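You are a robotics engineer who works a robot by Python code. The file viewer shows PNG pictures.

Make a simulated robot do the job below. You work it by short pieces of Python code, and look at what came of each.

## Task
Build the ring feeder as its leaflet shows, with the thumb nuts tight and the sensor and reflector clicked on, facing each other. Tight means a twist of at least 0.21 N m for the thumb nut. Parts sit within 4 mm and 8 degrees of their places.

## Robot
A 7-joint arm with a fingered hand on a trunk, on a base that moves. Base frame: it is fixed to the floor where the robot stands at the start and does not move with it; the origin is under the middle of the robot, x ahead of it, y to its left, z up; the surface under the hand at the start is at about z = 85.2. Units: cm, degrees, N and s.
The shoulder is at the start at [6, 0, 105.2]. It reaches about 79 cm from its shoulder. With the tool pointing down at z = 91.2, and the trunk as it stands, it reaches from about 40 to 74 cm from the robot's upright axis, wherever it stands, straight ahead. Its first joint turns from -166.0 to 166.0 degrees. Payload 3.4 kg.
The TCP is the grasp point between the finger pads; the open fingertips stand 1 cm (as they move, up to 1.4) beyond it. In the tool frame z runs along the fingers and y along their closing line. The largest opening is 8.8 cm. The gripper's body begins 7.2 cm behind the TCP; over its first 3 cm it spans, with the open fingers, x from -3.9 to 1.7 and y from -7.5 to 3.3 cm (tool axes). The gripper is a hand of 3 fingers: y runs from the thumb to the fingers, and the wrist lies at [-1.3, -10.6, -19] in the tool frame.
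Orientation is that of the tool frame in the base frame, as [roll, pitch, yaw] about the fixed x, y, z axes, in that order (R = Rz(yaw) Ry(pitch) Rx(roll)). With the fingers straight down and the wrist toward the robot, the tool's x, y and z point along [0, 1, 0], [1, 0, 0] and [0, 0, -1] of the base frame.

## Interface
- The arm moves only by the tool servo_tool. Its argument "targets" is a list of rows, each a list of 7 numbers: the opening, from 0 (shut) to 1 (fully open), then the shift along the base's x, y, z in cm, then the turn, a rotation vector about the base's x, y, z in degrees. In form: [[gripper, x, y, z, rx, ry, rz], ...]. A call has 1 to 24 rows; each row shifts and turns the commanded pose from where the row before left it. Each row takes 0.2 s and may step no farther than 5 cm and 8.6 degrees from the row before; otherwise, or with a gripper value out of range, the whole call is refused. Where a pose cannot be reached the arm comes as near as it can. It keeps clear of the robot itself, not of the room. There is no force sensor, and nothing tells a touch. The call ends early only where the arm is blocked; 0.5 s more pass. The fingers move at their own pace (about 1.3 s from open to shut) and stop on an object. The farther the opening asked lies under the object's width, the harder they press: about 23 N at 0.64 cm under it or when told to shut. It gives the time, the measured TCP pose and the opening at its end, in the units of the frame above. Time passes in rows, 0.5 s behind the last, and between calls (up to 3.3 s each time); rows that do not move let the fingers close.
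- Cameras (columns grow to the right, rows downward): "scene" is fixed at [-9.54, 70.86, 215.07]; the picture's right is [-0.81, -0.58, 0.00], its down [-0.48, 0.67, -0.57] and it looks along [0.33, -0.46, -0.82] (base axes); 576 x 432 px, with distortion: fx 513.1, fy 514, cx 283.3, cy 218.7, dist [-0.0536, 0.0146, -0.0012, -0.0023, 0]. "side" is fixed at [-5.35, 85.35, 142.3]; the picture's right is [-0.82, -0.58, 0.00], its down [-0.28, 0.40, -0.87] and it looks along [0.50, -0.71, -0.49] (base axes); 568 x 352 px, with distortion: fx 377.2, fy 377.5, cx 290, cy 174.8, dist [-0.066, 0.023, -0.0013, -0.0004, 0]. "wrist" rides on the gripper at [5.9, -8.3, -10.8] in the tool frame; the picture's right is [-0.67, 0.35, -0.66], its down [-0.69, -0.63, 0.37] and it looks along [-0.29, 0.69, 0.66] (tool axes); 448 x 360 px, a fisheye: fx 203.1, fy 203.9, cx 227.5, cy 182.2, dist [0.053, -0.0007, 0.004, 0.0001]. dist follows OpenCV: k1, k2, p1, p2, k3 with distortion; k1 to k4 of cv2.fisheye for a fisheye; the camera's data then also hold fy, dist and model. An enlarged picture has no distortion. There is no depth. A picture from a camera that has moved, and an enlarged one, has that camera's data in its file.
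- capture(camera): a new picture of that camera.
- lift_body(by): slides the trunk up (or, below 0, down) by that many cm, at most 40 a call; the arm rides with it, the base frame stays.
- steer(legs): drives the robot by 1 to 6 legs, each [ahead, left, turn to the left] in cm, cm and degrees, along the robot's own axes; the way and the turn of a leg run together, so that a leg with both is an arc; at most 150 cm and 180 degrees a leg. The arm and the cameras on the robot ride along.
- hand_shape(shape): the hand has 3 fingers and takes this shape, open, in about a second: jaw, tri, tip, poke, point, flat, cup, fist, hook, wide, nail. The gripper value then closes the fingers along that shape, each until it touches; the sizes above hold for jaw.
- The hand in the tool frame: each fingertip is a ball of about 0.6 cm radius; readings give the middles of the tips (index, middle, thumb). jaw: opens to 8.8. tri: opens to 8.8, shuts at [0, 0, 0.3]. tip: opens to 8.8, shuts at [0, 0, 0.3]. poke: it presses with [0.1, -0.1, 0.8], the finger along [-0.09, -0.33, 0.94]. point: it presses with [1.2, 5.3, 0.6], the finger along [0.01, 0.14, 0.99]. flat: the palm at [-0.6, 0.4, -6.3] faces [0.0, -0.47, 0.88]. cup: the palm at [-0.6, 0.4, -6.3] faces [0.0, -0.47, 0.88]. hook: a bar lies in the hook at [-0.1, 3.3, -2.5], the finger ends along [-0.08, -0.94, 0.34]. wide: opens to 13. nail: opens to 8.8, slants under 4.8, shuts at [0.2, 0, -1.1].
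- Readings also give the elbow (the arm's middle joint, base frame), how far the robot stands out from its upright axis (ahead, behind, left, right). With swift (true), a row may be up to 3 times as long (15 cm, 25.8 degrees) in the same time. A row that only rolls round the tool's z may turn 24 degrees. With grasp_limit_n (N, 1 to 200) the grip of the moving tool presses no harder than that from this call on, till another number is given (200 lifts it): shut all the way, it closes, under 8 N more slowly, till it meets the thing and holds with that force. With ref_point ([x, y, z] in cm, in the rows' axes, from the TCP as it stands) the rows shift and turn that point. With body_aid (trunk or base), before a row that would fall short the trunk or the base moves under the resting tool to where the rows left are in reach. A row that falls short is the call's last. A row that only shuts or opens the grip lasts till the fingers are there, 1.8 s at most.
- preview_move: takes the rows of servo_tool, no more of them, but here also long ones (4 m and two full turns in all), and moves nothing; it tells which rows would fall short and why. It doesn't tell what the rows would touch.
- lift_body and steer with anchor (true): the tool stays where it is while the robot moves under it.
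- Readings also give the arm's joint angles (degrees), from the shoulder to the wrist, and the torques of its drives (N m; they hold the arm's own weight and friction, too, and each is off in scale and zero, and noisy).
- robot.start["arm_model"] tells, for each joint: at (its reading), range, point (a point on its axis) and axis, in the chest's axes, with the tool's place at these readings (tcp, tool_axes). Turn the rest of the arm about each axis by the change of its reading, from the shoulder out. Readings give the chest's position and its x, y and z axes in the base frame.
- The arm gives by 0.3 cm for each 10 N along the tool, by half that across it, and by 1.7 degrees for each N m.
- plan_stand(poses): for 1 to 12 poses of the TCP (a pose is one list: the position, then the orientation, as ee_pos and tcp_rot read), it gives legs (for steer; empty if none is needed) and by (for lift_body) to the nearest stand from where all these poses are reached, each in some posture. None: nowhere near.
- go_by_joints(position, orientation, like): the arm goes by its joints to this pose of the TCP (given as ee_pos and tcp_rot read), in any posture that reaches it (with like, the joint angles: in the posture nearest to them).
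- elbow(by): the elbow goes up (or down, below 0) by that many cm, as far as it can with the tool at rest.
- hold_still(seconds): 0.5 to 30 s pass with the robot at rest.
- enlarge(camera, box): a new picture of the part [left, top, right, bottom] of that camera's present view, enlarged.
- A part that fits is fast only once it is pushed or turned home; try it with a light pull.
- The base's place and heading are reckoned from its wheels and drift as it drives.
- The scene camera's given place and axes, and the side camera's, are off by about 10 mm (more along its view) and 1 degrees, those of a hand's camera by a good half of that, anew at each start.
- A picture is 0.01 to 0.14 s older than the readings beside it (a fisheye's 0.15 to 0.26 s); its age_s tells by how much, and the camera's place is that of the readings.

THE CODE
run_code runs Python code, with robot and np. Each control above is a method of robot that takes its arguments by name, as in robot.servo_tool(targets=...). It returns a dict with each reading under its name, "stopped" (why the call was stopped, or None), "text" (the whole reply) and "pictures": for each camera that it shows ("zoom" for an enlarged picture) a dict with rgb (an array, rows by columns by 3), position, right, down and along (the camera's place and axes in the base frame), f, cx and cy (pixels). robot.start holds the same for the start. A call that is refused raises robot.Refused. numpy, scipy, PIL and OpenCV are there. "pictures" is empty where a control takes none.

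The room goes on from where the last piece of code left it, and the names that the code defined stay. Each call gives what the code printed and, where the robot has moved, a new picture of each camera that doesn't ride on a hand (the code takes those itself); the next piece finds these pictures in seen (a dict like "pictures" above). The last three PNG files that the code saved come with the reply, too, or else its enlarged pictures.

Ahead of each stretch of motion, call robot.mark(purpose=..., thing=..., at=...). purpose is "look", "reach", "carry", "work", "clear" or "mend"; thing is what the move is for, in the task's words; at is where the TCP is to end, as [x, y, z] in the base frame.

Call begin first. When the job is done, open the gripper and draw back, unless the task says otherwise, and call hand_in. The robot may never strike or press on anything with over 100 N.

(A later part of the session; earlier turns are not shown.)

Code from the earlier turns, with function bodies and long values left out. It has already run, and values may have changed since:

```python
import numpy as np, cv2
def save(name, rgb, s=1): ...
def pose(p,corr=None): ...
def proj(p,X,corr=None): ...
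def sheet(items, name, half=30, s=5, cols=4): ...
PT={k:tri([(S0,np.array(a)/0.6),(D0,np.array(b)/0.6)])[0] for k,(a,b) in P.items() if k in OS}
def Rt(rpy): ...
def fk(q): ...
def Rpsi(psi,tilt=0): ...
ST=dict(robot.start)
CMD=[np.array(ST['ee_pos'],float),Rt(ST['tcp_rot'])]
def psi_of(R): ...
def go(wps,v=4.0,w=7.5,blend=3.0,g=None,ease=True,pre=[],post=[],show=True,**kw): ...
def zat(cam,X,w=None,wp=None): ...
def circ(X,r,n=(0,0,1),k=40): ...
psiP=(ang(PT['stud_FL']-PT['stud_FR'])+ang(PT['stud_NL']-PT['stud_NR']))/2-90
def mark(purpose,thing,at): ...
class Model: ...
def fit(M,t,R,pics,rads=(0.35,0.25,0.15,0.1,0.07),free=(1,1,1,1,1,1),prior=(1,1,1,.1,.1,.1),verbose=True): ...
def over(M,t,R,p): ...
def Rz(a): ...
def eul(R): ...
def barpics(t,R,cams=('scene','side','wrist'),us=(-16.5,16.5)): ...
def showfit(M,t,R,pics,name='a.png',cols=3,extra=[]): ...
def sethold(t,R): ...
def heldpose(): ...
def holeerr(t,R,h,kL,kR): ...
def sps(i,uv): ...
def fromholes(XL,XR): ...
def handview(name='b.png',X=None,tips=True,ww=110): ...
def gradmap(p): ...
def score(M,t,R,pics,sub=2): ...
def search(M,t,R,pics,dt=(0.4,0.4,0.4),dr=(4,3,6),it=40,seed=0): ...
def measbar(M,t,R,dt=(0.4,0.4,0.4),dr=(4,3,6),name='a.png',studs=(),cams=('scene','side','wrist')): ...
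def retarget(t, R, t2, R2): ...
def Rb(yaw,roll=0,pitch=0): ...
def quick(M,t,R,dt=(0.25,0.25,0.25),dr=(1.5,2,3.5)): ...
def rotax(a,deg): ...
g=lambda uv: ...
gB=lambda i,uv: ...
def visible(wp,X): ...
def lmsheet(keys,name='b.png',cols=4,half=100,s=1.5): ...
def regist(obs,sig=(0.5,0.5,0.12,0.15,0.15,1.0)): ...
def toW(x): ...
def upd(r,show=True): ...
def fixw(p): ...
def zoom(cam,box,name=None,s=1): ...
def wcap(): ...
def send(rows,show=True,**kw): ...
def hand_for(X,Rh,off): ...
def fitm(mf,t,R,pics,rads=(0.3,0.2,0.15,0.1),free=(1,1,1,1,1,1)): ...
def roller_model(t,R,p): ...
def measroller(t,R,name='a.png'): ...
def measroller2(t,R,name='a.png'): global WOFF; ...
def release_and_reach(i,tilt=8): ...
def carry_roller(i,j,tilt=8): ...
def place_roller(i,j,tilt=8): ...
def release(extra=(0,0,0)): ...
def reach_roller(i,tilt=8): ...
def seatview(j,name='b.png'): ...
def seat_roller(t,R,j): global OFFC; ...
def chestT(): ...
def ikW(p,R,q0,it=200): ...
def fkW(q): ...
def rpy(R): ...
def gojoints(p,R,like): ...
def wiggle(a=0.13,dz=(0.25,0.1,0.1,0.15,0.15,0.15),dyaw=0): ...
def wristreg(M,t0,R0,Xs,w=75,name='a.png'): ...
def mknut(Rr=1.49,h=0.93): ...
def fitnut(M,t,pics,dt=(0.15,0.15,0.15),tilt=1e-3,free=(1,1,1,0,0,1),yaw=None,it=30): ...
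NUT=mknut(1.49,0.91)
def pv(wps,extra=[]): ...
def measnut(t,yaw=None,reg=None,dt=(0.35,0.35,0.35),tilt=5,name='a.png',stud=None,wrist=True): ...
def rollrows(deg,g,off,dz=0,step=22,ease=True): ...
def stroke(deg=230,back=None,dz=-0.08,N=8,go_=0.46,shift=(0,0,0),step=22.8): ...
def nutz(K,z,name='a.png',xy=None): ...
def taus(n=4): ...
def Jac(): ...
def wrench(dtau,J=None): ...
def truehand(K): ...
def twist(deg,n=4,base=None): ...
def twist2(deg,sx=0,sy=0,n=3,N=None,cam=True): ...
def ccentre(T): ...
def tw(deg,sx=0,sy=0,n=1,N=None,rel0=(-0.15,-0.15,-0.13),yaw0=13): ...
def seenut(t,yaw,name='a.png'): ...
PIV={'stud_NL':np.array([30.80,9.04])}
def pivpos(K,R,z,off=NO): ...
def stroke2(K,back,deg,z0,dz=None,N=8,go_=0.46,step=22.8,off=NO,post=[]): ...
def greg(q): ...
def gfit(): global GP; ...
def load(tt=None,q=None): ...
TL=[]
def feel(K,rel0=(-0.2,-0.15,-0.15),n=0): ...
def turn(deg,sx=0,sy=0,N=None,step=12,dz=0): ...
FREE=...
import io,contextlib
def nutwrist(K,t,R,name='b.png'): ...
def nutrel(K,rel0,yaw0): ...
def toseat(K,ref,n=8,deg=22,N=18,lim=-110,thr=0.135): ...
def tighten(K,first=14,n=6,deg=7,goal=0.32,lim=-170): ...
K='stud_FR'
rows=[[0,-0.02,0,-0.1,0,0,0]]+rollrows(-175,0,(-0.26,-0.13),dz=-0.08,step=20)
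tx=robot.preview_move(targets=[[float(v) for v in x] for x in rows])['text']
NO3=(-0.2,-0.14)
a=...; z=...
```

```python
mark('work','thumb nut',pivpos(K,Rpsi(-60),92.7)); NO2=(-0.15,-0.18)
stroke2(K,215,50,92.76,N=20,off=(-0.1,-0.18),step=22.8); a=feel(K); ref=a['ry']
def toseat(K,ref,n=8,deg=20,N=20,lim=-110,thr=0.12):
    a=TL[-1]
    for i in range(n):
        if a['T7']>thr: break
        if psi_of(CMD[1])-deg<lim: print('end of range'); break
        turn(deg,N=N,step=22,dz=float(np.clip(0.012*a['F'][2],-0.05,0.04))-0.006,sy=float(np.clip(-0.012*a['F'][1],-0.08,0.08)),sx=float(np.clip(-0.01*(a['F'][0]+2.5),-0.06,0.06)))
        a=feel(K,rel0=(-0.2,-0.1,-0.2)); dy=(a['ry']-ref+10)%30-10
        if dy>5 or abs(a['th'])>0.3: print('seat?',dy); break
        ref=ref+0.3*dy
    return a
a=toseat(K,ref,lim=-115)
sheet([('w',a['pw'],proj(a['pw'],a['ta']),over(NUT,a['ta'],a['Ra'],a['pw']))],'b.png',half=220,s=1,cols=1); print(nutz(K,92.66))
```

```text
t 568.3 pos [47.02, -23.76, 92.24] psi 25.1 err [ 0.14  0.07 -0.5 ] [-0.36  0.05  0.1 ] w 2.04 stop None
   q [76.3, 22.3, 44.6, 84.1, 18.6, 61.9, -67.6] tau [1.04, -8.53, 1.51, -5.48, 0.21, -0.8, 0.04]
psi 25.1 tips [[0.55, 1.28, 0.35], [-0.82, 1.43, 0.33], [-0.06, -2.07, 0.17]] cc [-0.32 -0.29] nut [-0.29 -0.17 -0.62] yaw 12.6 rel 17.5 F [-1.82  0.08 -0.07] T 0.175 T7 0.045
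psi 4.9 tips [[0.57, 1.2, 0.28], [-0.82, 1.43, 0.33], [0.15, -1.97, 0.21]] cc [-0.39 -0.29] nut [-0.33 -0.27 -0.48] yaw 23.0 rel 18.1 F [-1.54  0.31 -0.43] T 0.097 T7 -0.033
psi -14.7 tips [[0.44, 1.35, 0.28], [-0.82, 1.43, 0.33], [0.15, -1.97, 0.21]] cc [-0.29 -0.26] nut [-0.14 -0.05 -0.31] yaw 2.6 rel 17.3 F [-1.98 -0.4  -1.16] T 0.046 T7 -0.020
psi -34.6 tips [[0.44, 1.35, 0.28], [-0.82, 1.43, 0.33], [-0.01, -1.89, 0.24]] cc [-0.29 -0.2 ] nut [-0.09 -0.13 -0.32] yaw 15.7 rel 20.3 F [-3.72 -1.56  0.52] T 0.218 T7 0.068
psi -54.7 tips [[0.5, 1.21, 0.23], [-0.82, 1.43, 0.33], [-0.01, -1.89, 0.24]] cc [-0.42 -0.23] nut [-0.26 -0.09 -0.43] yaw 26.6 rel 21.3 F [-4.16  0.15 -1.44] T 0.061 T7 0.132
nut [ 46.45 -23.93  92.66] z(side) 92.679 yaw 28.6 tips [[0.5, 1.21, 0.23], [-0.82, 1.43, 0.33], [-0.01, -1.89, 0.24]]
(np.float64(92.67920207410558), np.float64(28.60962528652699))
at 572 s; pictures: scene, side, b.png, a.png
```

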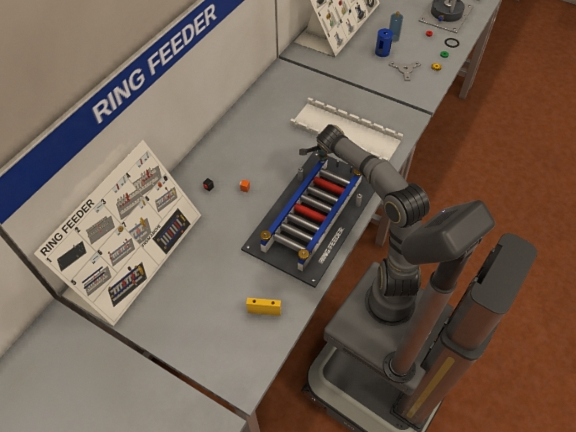

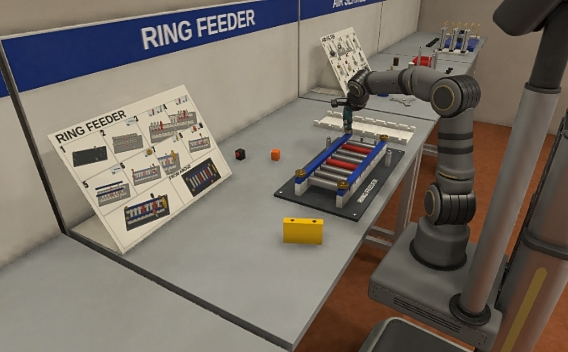

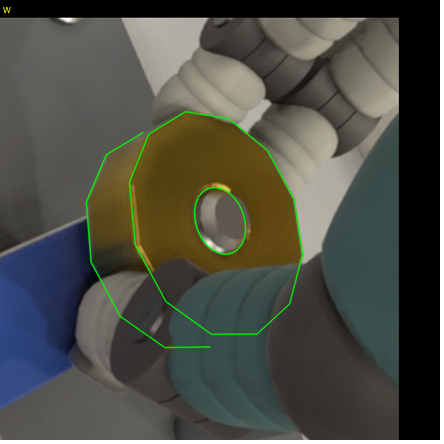

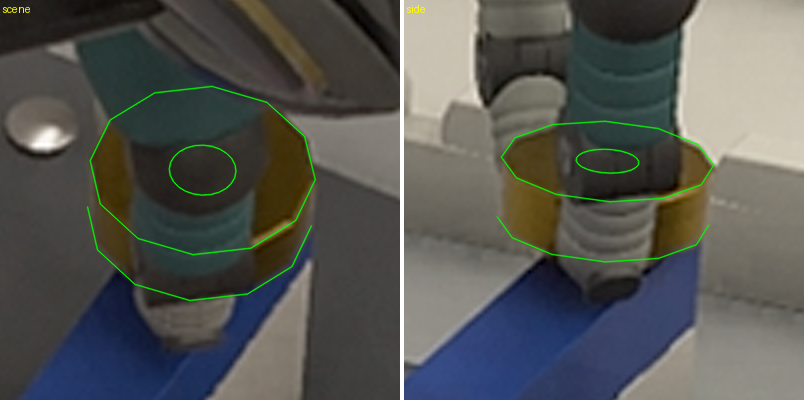

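```python
mark('work','thumb nut',CMD[0])
send([[0.46,0,0,0,0,0,0]]*2,show=False); T2=np.array(ST['joint torques']); FREE.append((ST['joint angles'],list(T2)))
with contextlib.redirect_stdout(io.StringIO()): gfit()
a=feel(K,rel0=(-0.1,-0.1,-0.3))
back=(a['ry']-6)%30; rel=a['rel']; print(back)
assert back<25 and abs(rel[0])<0.45 and abs(rel[1])<0.5
rows=rollrows(back,0.46,rel[:2],dz=float(np.clip(-0.22-rel[2],-0.1,0.25)),step=13,ease=False)
d=Rz(back)@CMD[1]@np.array([rel[0]+0.08,rel[1]+0.18,0])
for x in rows: x[1]+=d[0]/len(rows); x[2]+=d[1]/len(rows)
send(rows+[[0,0,0,0,0,0,0]],grasp_limit_n=200,show=False)
a=feel(K,rel0=(-0.1,-0.2,-0.2)); NO2=(-0.2,-0.15)
a=tighten(K,goal=0.31,lim=-140)
sheet([('w',a['pw'],proj(a['pw'],a['ta']),over(NUT,a['ta'],a['Ra'],a['pw']))],'b.png',half=220,s=1,cols=1)
```

```text
psi -54.7 tips [[0.55, 2.54, 0.34], [-0.91, 2.58, 0.32], [-0.03, -2.74, 0.24]] cc [-0.25 -0.04] nut [-0.13 -0.3  -0.52] yaw 26.5 rel 21.2 F [0.01 0.05 0.09] T -0.002 T7 -0.009
15.173647566759144
psi -39.7 tips [[0.52, 1.43, 0.25], [-0.95, 1.46, 0.29], [0.04, -2.03, 0.13]] cc [-0.25 -0.23] nut [ 0.04 -0.08 -0.11] yaw 26.0 rel 5.7 F [ 0.18 -1.84 -0.38] T -0.074 T7 0.004
psi -53.3 tips [[0.29, 1.44, 0.28], [-0.95, 1.3, 0.29], [0.02, -1.97, 0.19]] cc [-0.15 -0.24] nut [-0.04 -0.09  0.07] yaw 11.4 rel 4.7 F [-2.38  1.01  0.02] T 0.078 T7 0.083
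psi -60.2 tips [[0.41, 1.39, 0.32], [-0.95, 1.3, 0.29], [-0.08, -2.07, 0.24]] cc [-0.16 -0.29] nut [ 0.04 -0.05 -0.16] yaw 6.5 rel 6.7 F [-3.16  1.38  0.43] T 0.131 T7 0.135
psi -67.4 tips [[0.41, 1.39, 0.32], [-0.95, 1.3, 0.29], [-0.08, -2.07, 0.24]] cc [-0.16 -0.29] nut [-0.14 -0.09  0.04] yaw 0.8 rel 8.2 F [-4.35  2.49  0.38] T 0.186 T7 0.185
psi -74.4 tips [[0.8, 1.36, 0.27], [-0.95, 1.3, 0.29], [-0.23, -2.04, 0.28]] cc [-0.02 -0.25] nut [ 0.09  0.12 -0.21] yaw 29.5 rel 13.9 F [-2.89  3.65 -0.27] T -0.073 T7 0.120
psi -81.0 tips [[0.41, 1.4, 0.28], [-0.95, 1.3, 0.29], [0.09, -2.03, 0.18]] cc [-0.15 -0.28] nut [ 0.21  0.03 -0.16] yaw 22.9 rel 13.9 F [-2.8   2.97 -0.25] T 0.119 T7 0.212
psi -88.3 tips [[0.41, 1.4, 0.28], [-0.95, 1.3, 0.29], [-0.05, -2.03, 0.14]] cc [-0.15 -0.27] nut [ 0.11 -0.02  0.06] yaw 13.4 rel 11.7 F [-2.83  4.29  0.03] T 0.322 T7 0.303
at 584 s; pictures: scene, side, b.png
```

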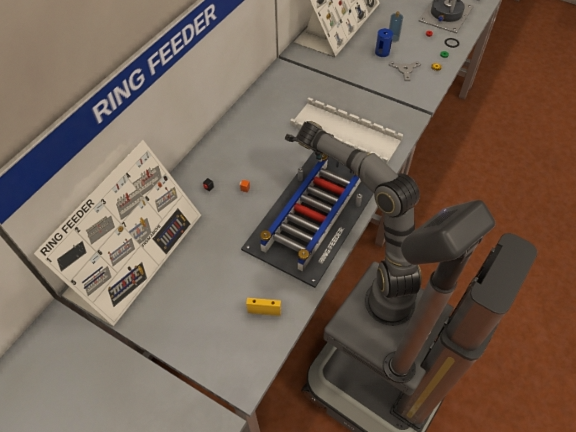

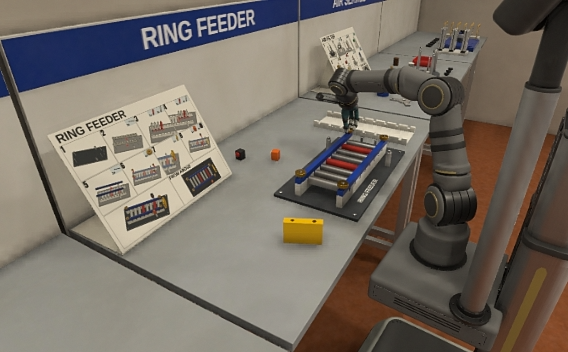

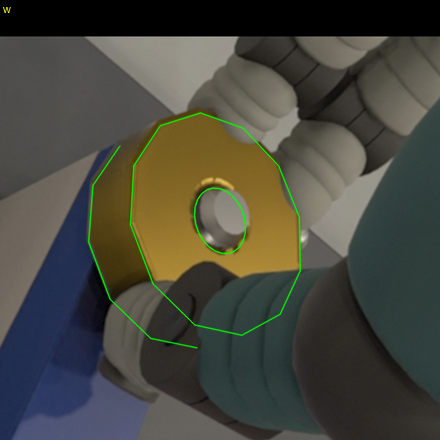

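```python
a0=a
turn(5,step=7,sx=-0.02); a=feel(K,rel0=(0.0,-0.1,-0.1),n=2); J=Jac(); Rh=Rt(ST['tcp_rot'])
mark('clear','thumb nut',CMD[0])
send([[0.48,0,0,0,0,0,0]]*2,show=False,grasp_limit_n=8); T2=taus(2)[1:].mean(0); FREE.append((ST['joint angles'],list(T2)))
dt_=a['tt']-T2; w,s=wrench(dt_,J); F=Rh.T@w[:3]; print(dt_,F,Rh.T@w[3:],'T7',(dt_[6]-0.03*F[0]-0.01*F[1]+0.008*F[2])/0.797-(-0.05*F[1]+0.2*F[0])/100)
with contextlib.redirect_stdout(io.StringIO()): gfit()
a=feel(K,rel0=(0.0,-0.1,-0.1))
for x in TL:
    if x['T7']>0.1 or x['T']>0.2:
        q=x['q']; xx,R_,ps,ax=fk(np.radians(q)); Jq=np.hstack([np.cross(ax,(xx-ps)/100),ax]); dt_=x['tt']-greg(q)@GP; w,s=wrench(dt_,Jq); F=R_.T@w[:3]
        print('psi %.0f yaw %.1f'%(x['psi'],x['yaw']),'F',F,'Tz %.3f'%((R_.T@w[3:])[2]+0.002*F[1]-0.0015*F[0]*-1*-1),'T7 %.3f'%((dt_[6]-0.03*F[0]-0.01*F[1]+0.008*F[2])/0.797-(-0.2*F[1]+0.15*F[0])/100))
```

```text
psi -92.8 tips [[0.56, 1.31, 0.31], [-0.95, 1.3, 0.29], [-0.05, -2.03, 0.14]] cc [-0.18 -0.28] nut [ 0.08 -0.14 -0.06] yaw 11.5 rel 14.3 F [-2.92  1.76  0.81] T 0.306 T7 0.384
[ 1.57  0.21 -1.7   0.53 -0.27  0.73  0.22] [-2.52  1.99  0.8 ] [-0.04  0.03  0.32] T7 0.3538745429368899
psi -93.4 tips [[0.45, 2.71, 0.42], [-1.03, 2.75, 0.35], [0.02, -2.77, 0.21]] cc [-0.36  0.02] nut [ 0.16 -0.15 -0.19] yaw 11.8 rel 15.2 F [-0.47 -0.21  0.1 ] T -0.012 T7 0.050
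psi 9 yaw 22.8 F [-0.47 -6.01 -0.46] Tz 0.162 T7 0.130
psi -110 yaw 26.8 F [-6.51 -2.34  0.73] Tz 0.284 T7 0.139
psi -115 yaw 24.0 F [-7.39 -1.47  0.81] Tz 0.117 T7 0.152
psi -119 yaw 21.1 F [-8.26  0.25 -0.94] Tz 0.001 T7 0.214
psi -125 yaw 16.5 F [-4.19 -1.21 -0.22] Tz 0.223 T7 0.252
psi -131 yaw 9.6 F [-4.6  -2.1  -1.68] Tz 0.249 T7 0.288
psi -135 yaw 3.2 F [-6.09 -1.37 -1.56] Tz 0.240 T7 0.256
psi -111 yaw 3.2 F [ 3.72  0.38 -2.23] Tz 0.101 T7 0.119
psi -116 yaw 1.7 F [ 4.63 -0.1  -2.76] Tz 0.176 T7 0.258
psi -58 yaw 29.8 F [-6.26  5.06 -5.34] Tz 0.267 T7 0.153
psi -48 yaw 27.7 F [-2.17  1.58  0.09] Tz 0.110 T7 0.159
psi -55 yaw 16.5 F [-1.27  0.89 -0.64] Tz 0.155 T7 0.212
psi -62 yaw 10.1 F [-2.08  1.64 -0.73] Tz 0.341 T7 0.322
psi -69 yaw 9.2 F [-8.73  1.16 -1.66] Tz 0.188 T7 0.148
psi -35 yaw 15.7 F [-3.7  -1.42  0.51] Tz 0.218 T7 0.067
psi -55 yaw 26.6 F [-4.08  0.28 -1.44] Tz 0.075 T7 0.132
psi -60 yaw 6.5 F [-3.14  1.43  0.43] Tz 0.138 T7 0.139
psi -67 yaw 0.8 F [-4.33  2.52  0.38] Tz 0.189 T7 0.187
psi -74 yaw 29.5 F [-2.86  3.69 -0.28] Tz -0.056 T7 0.135
psi -81 yaw 22.9 F [-2.76  3.01 -0.25] Tz 0.136 T7 0.226
psi -88 yaw 13.4 F [-2.79  4.31  0.03] Tz 0.340 T7 0.317
psi -93 yaw 11.5 F [-2.88  1.78  0.81] Tz 0.312 T7 0.387
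at 588 s; pictures: scene, side, 1448_zoom.png, 1453_zoom.png
```

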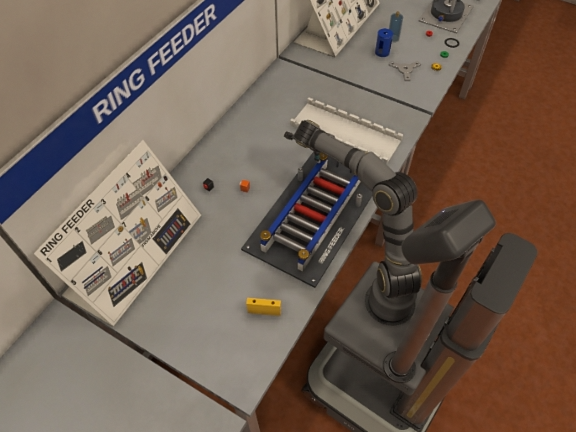

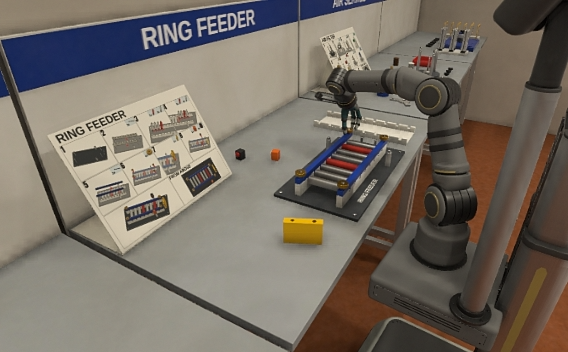

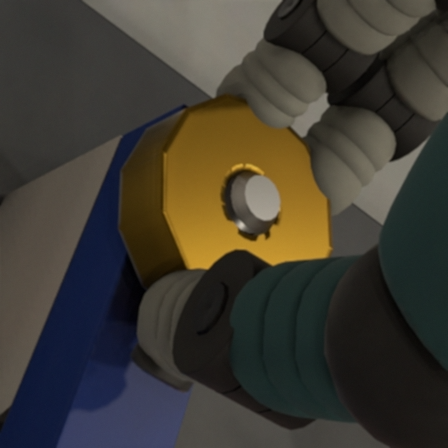

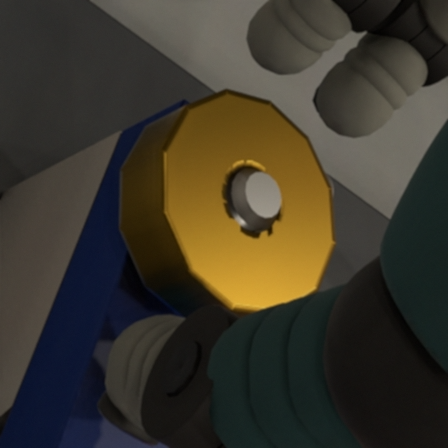

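```python
def mkstop(L=8.94,Wd=1.76,Hh=5.93):
    M=Model(); M.box((-L/2,-Wd/2,-Hh),(L/2,Wd/2,0),step=0.2)
    for s_ in (-1,1): M.circle((2.5*s_,0,0),0.475,k=24)
    return M.done()
STOP=mkstop()
def stoppics(t,cams=('scene','side')):
    P=[]
    for c in cams:
        p=zat(c,t-[0,0,3]); p['X']=t-[0,0,3]; P.append(p)
    return P
def showbig(M,t,R,pics,name='a.png',half=190,s=2,extra=[]):
    sheet([(p['cam'],p,proj(p,p['X']),over(M,t,R,p)+[proj(p,e) for e in extra]) for p in pics],name,half=half,s=s,cols=len(pics))
ts=np.array([31.735,26.71,91.07]); Rs=Rz(30.1); P=stoppics(ts)
ts,Rs=fit(STOP,ts,Rs,P,rads=(0.3,0.2,0.1,0.07)); print(ts,eul(Rs))
showbig(STOP,ts,Rs,P)
ims=[]
for X_ in ([70.7,3.3,86.8],[61,-3.5,86.8]):
    row=[]
    for c in ('scene','side'):
        p=zat(c,np.array(X_)); uv=proj(p,np.array(X_)); s=4; M_=np.array([[s,0,250-s*uv[0]],[0,s,250-s*uv[1]]]); im=cv2.warpAffine(p['rgb'],M_,(500,500),flags=cv2.INTER_CUBIC); row.append((255*(im/255.)**0.6).astype(np.uint8))
    ims.append(np.hstack(row))
save('b.png',np.vstack(ims))
```

```text
fit  scene:254/0.007 side:253/0.010
[31.74 26.7  91.05] [ 0.05  0.02 30.17]
at 588 s; pictures: a.png, b.png
```

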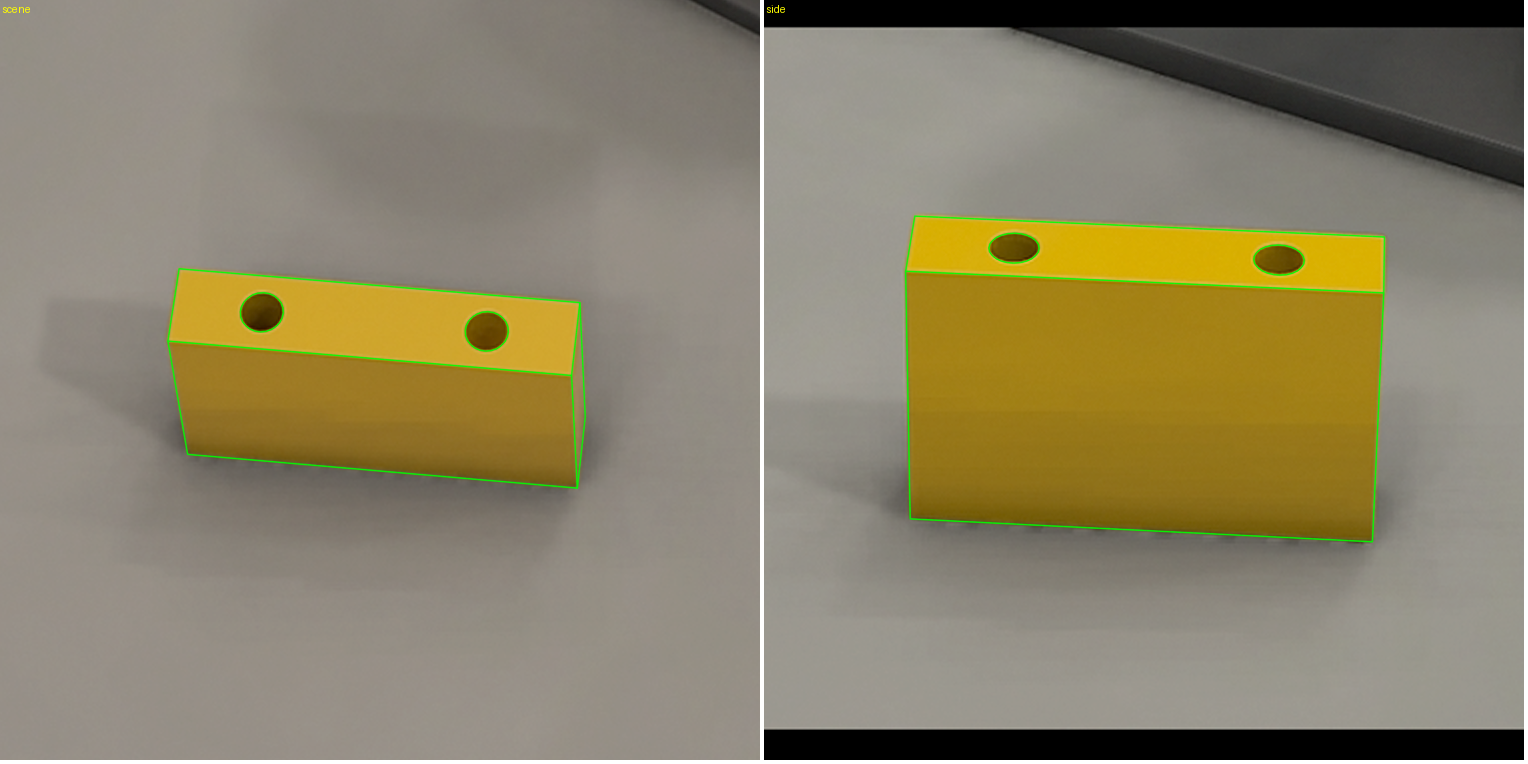

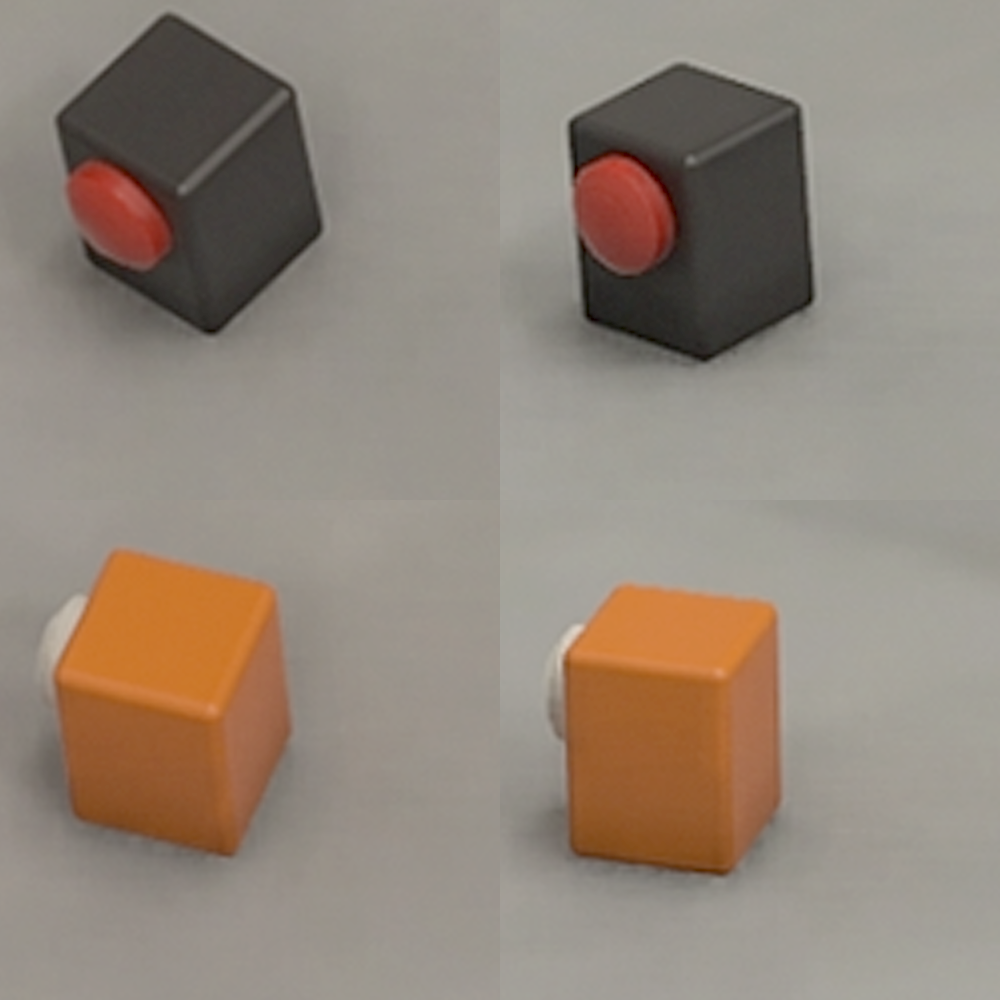

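```python
Rh=Rpsi(30.17-90); SH=np.array([-0.1,-0.15,-1.1]); X=hand_for(ts,Rh,SH)-[0.3,0.05,-0.15]; print(X)
up=CMD[0]+[0,0,3.8]
PC=(PT['pinF']+PT['pinN'])/2; Rp=Rpsi(psiP-90); print(PC,np.degrees(np.arctan2(*(PT['pinF']-PT['pinN'])[1::-1])),np.linalg.norm(PT['pinF']-PT['pinN']))
W=[(up,Rpsi(-91),0.46,2.0),(X+[1.5,-6,7.5],Rpsi(-63)),(X+[0,0,3.2],Rh,0.46,2.2)]
tx=pv(W+[(X,Rh),(X+[0,0,11],Rh),(PC+[0,0,10],Rp),(PC+[0,0,2],Rp)]); assert tx.startswith('every')
mark('reach','end stop',X+[0,0,3.2])
go(W,v=4.6,w=8.2,post=[[0.46,0,0,0,0,0,0]])
print(nutz('stud_FR',92.66,name='c.png')); print(nutz('stud_NR',92.66,name=None))
true,d,dy=wristreg(STOP,ts,Rs,[ts+Rs@[2.5,0,-1],ts+Rs@[-2.5,0,-1],ts+Rs@[0,0,-3]],w=110)
```

```text
[31.61 26.57 90.1 ]
[ 40.66 -28.15  89.06] 5.374362538430116 4.977136147184189
every row is in reach
t 592.7 pos [31.79, 26.51, 92.75] psi -59.8 err [ 0.18 -0.06 -0.55] [-0.05  0.09  0.03] w 4.07 stop None
   q [-15.4, 24.3, 60.8, 86.8, -46.7, 108.5, 134.9] tau [0.55, -8.08, 2.14, -4.52, -0.41, 0.24, 0.04]
nut [ 46.42 -23.9   92.72] z(side) 92.718 yaw 13.1 tips [[0.52, 2.6, 0.41], [-0.87, 2.63, 0.39], [0.02, -2.77, 0.21]]
(np.float64(92.71781762170684), np.float64(13.096785547349013))
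nut [ 34.14 -25.08  92.64] z(side) 92.670 yaw 10.1 tips [[0.52, 2.6, 0.41], [-0.87, 2.63, 0.39], [0.02, -2.77, 0.21]]
(np.float64(92.66957598609378), np.float64(10.080986859685966))
fit  wrist:188/0.006 wrist:129/0.006 wrist:186/0.004
apparent [32.   26.63 91.09] [ 0.05  0.02 30.68] true hand [31.54 26.58 92.71] CMD [31.61 26.57 93.3 ]
at 593 s; pictures: scene, side, c.png, a.png
```

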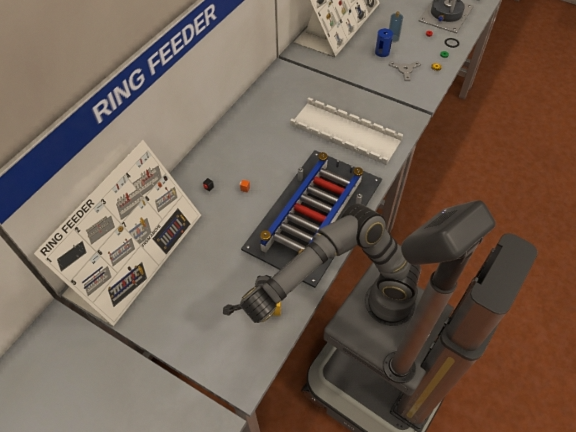

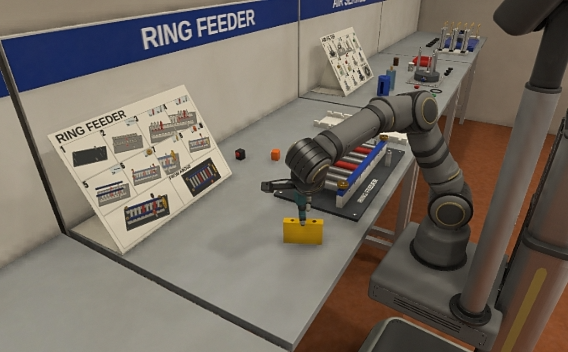

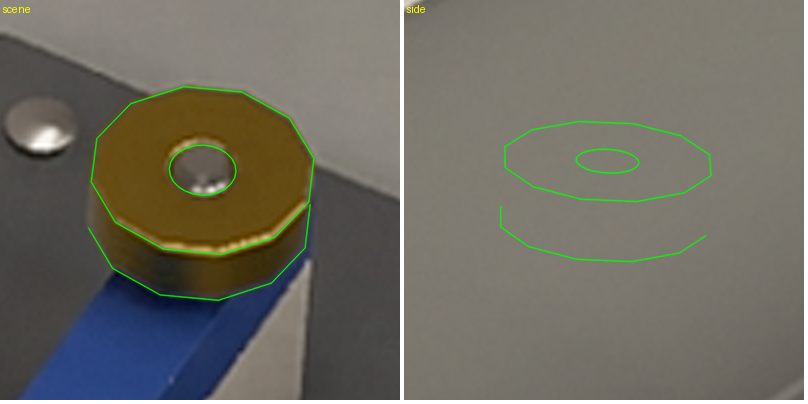

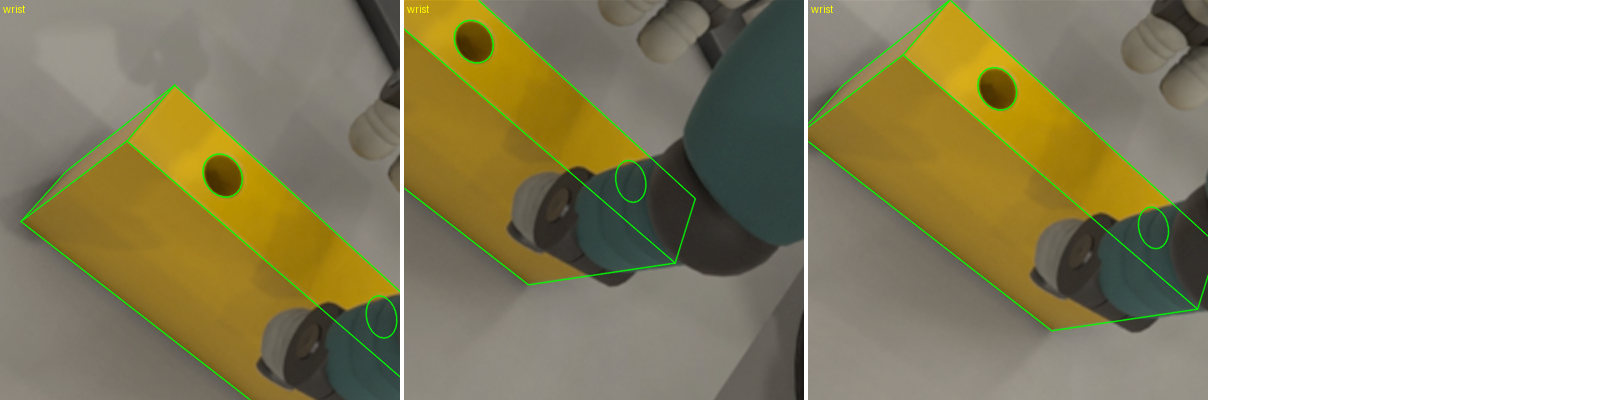

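```python
e=np.array([-0.07,0.01,-0.5]); X=hand_for(ts,Rh,SH)-e
mark('reach','end stop',X)
go([(X+[0,0,1.6],Rh),(X,Rh)],v=1.3,blend=0.6,post=[[0.46,0,0,0,0,0,0],[0,0,0,0,0,0,0]],grasp_limit_n=11)
print(ST['fingertips']); assert 0.9<ST['width']<2.0
Rp=Rpsi(5.25-90); top=PC+[0,0,0.7+5.93]; H=hand_for(top,Rp,SH)+[0.15,-0.3,0.35]
W=[(X+[0,0,5],Rh,0,2.2),(X+[0.8,-5,11],Rpsi(-62)),(H+[-0.3,2.0,6.5],Rpsi(-84)),(H+[0,0,3],Rp,0,2.0),(H,Rp,0,1.5)]
tx=pv(W); assert tx.startswith('every')
mark('carry','end stop',H)
go(W,v=4.4,blend=2.5,post=[[0]*7]*2)
print(ST['fingertips'])
def measstop(t,R,name='a.png',dt=(0.5,0.5,0.5),dr=(3,3,3)):
    P=stoppics(t); t,R=search(STOP,t,R,P,dt=dt,dr=dr,it=35); t,R=fit(STOP,t,R,P,rads=(0.2,0.12,0.08))
    eF=PT['pinF']-(t+R@[2.5,0,-5.93]); eN=PT['pinN']-(t+R@[-2.5,0,-5.93]); print('stop',t,eul(R),'pin-hole F',eF,'N',eN)
    showbig(STOP,t,R,P,name,half=130,s=3,extra=[circ(PT[k],0.4) for k in ('pinF','pinN')]); return t,R
t,R=measstop(top,Rz(5.25))
```

```text
t 595.4 pos [32.25, 26.6, 90.03] psi -59.8 err [ 0.27 -0.01 -0.42] [-0.05  0.09  0.03] w 1.3 stop None
   q [-15.7, 25.8, 59.4, 90.2, -47.2, 104.7, 137.3] tau [0.04, -7.52, 2.28, -4.03, -0.43, 0.24, 0.1]
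[[0.47, 0.84, 0.28], [-0.83, 1.04, 0.31], [0.0, -1.81, 0.36]]
every row is in reach
t 600.8 pos [41.09, -28.83, 94.47] psi -84.6 err [ 0.16 -0.24 -0.47] [-0.1  -0.01  0.15] w 1.15 stop None
   q [29.2, 4.4, 1.5, 96.6, -35.3, 61.7, 69.4] tau [0.06, -8.42, 0.07, -5.33, -0.52, -0.34, 0.12]
[[0.47, 0.82, 0.32], [-0.94, 0.9, 0.34], [0.1, -1.65, 0.18]]
fit  scene:158/0.008 side:266/0.012
stop [ 40.21 -28.2   95.5 ] [0.62 0.04 5.54] pin-hole F [ 0.46 -0.02 -0.51] N [ 0.48 -0.   -0.52]
at 601 s; pictures: scene, side, a.png
```

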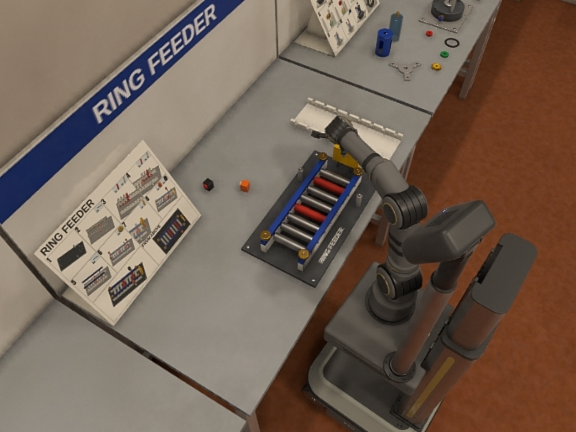

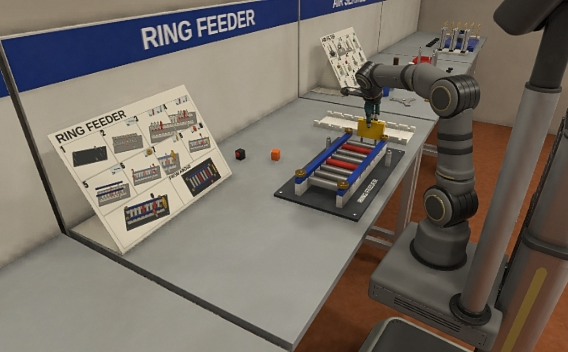

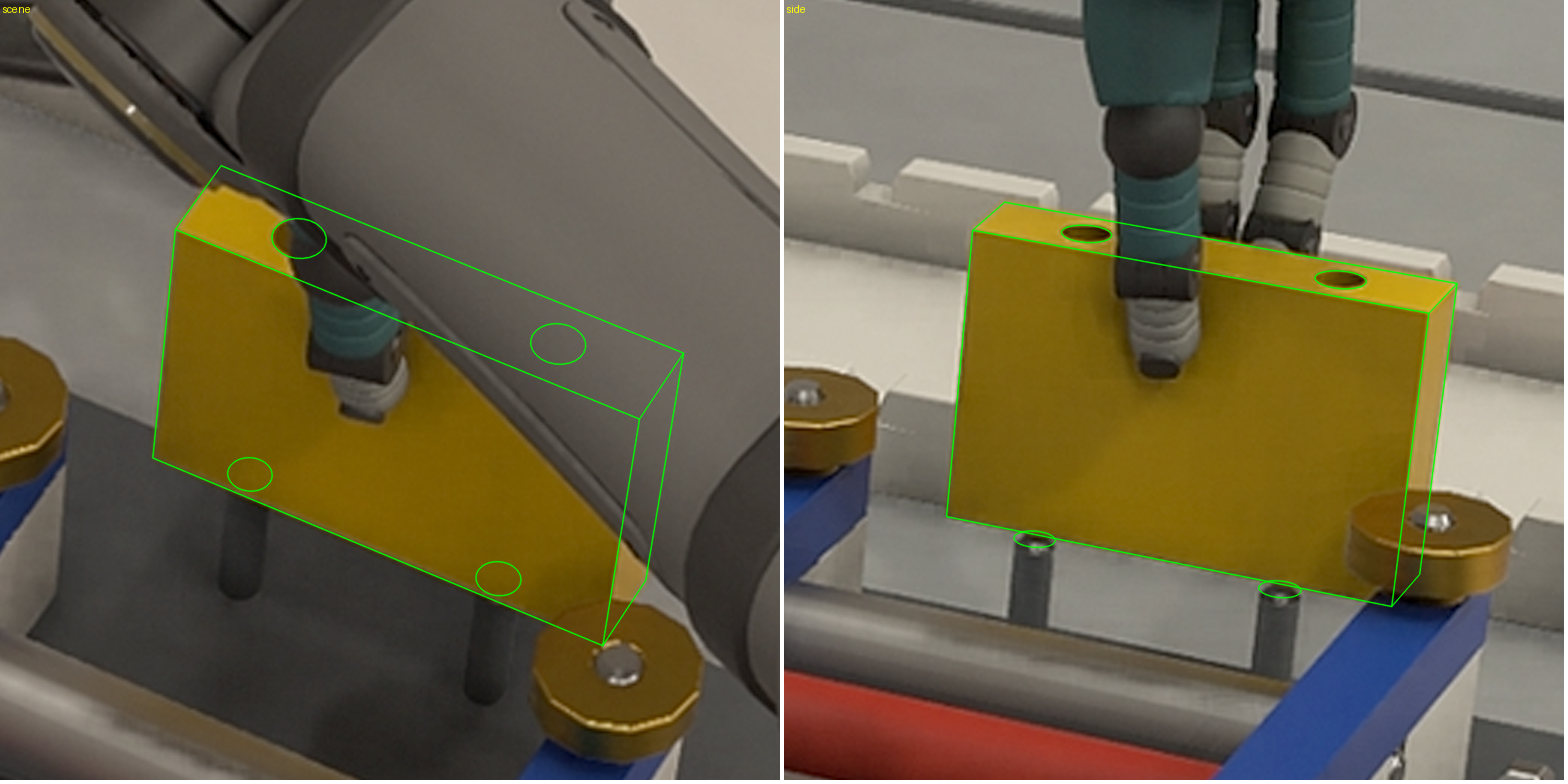

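```python
wp=wcap(); ws=[]
for X_,w_ in ((t+R@[2,0,-4],100),(t+R@[-2.5,0,-5],100)):
    p=zat('wrist',X_,w_,wp); p['X']=X_; ws.append(p)
ta,Ra=search(STOP,t+[0.4,-0.2,0],R,ws,dt=(0.5,0.5,0.4),dr=(1,1,1),it=25); ta,Ra=fit(STOP,ta,Ra,ws,rads=(0.15,0.1,0.07)); print(ta,eul(Ra),'offset',t-ta)
dd=ta-t
def cyl(p,c,r,z0,z1):
    cam=pose(p)[0]; v=np.array([c[0]-cam[0],c[1]-cam[1],0]); v/=np.linalg.norm(v); n=np.array([-v[1],v[0],0])
    return [proj(p,np.linspace([c[0],c[1],z0]+s_*r*n,[c[0],c[1],z1]+s_*r*n,10)) for s_ in (-1,1)]+[proj(p,circ([c[0],c[1],z],r)) for z in (z0,z1)]
sheet([('w',p,proj(p,p['X']+dd),over(STOP,ta,Ra,p)+sum([cyl(p,PT[k]+dd,0.4,86.12+dd[2],89.06+dd[2]) for k in ('pinF','pinN')],[])) for p in ws],'b.png',half=200,s=2,cols=2)
```

```text
fit  wrist:164/0.006 wrist:94/0.004
[ 40.79 -28.32  95.52] [ 0.85 -0.11  6.16] offset [-0.58  0.12 -0.02]
at 601 s; pictures: b.png
```

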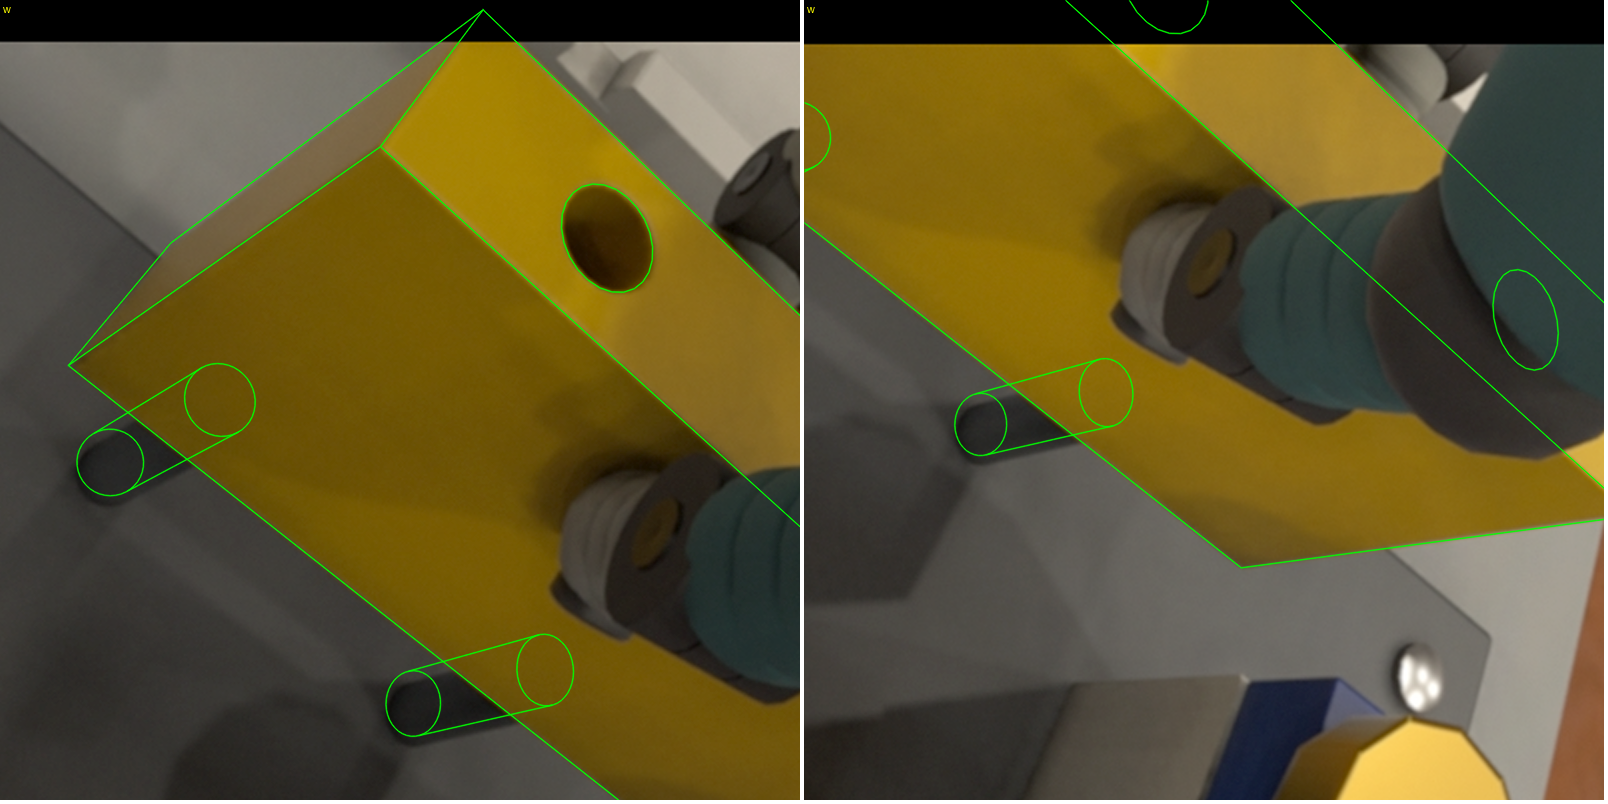

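```python
d=np.array([0.44,0.01,0]); X=CMD[0]+d+[0,0,-1.5]
mark('carry','end stop',X)
go([(CMD[0]+d+[0,0,-0.15],CMD[1]),(X,CMD[1])],v=0.45,blend=0.1,post=[[0]*7])
print(ST['fingertips'],wrench(load())[0])
t,R=measstop(t+d+[0,0,-1.4],R,dt=(0.3,0.3,0.6),dr=(2,2,2))
```

```text
t 602.4 pos [41.5, -28.58, 92.9] psi -84.6 err [ 0.13 -0.   -0.54] [-0.11  0.09  0.15] w 1.16 stop None
   q [28.8, 5.5, 1.6, 98.1, -36.3, 59.9, 71.5] tau [-0.02, -8.66, 0.07, -5.31, -0.48, -0.34, 0.09]
[[0.47, 0.82, 0.32], [-0.94, 0.9, 0.34], [-0.03, -1.72, 0.23]] [-0.84  0.72  0.95 -0.16 -0.2   0.07]
fit  scene:148/0.007 side:246/0.013
stop [ 40.61 -28.14  93.99] [0.41 0.32 6.24] pin-hole F [ 0.09 -0.08  1.02] N [ 0.1  -0.    0.99]
at 602 s; pictures: scene, side, a.png
```

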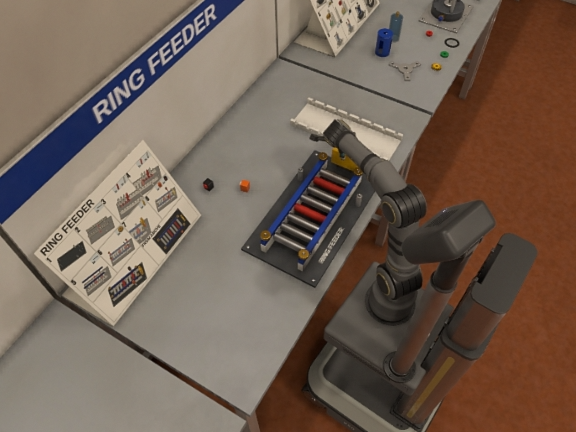

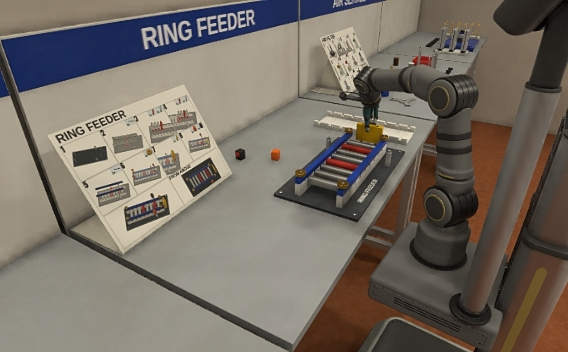

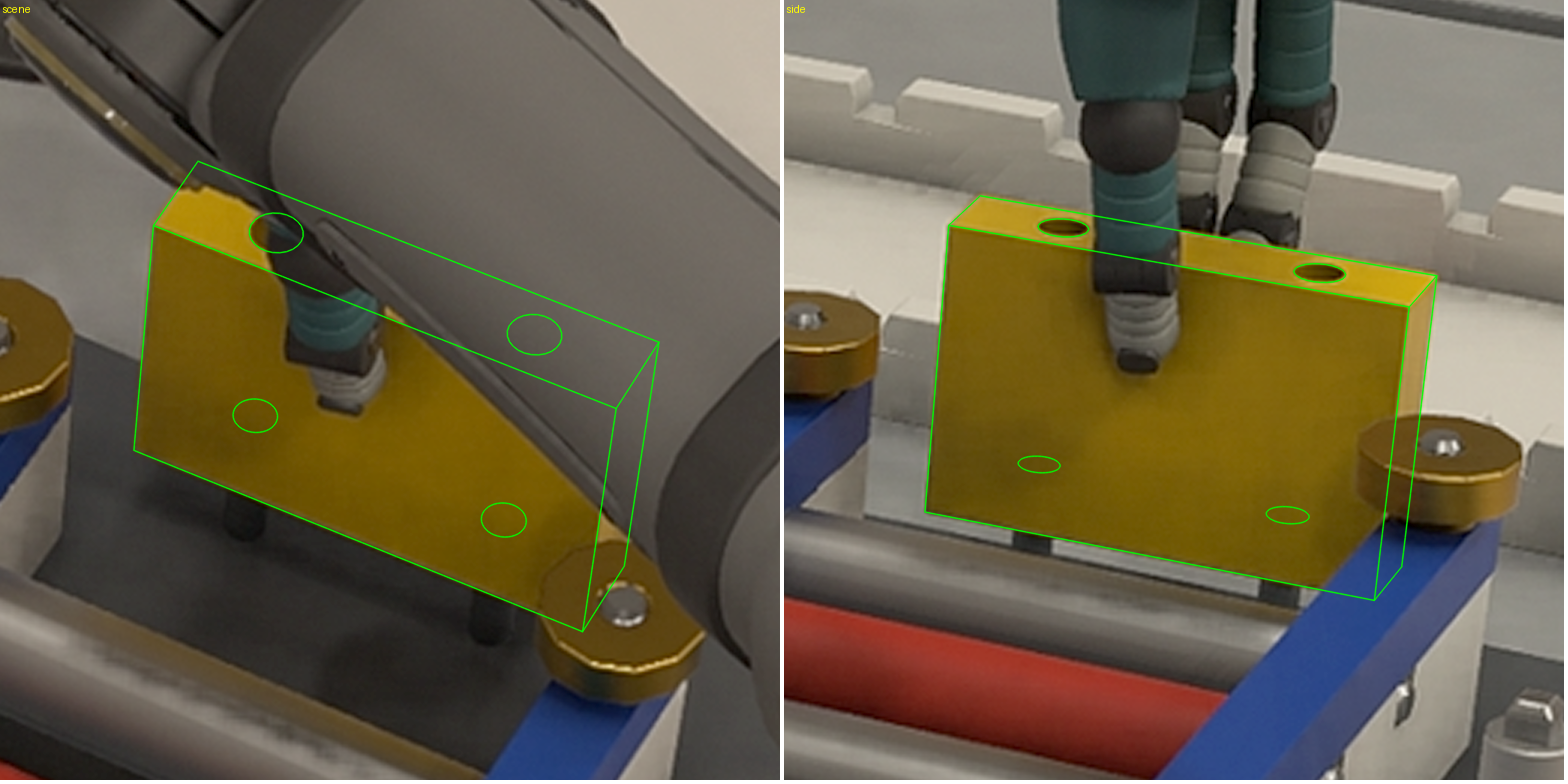

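```python
X=CMD[0]+[0.04,-0.02,-2.1]
mark('work','end stop',X)
go([(X,CMD[1])],v=0.55,post=[[0]*7])
print(ST['fingertips'],wrench(load())[0])
t,R=measstop(t+[0.04,0,-1.94],R,dt=(0.3,0.3,0.6),dr=(2,2,2))
```

```text
t 603.8 pos [41.58, -28.61, 91.04] psi -84.6 err [ 0.17 -0.01 -0.3 ] [-0.2  -0.02  0.15] w 1.17 stop None
   q [28.5, 6.2, 1.4, 100.9, -37.6, 57.1, 74.2] tau [0.0, -7.91, -0.08, -4.5, -0.37, -0.14, 0.07]
[[0.47, 0.82, 0.32], [-0.94, 0.9, 0.34], [-0.03, -1.72, 0.23]] [-1.21  0.78 -0.79 -0.18 -0.17  0.05]
fit  scene:163/0.010 side:218/0.015
stop [ 40.66 -28.05  92.09] [-0.07  0.06  6.11] pin-hole F [-0.   -0.12  2.9 ] N [ 0.02 -0.05  2.9 ]
at 604 s; pictures: scene, side, a.png
```

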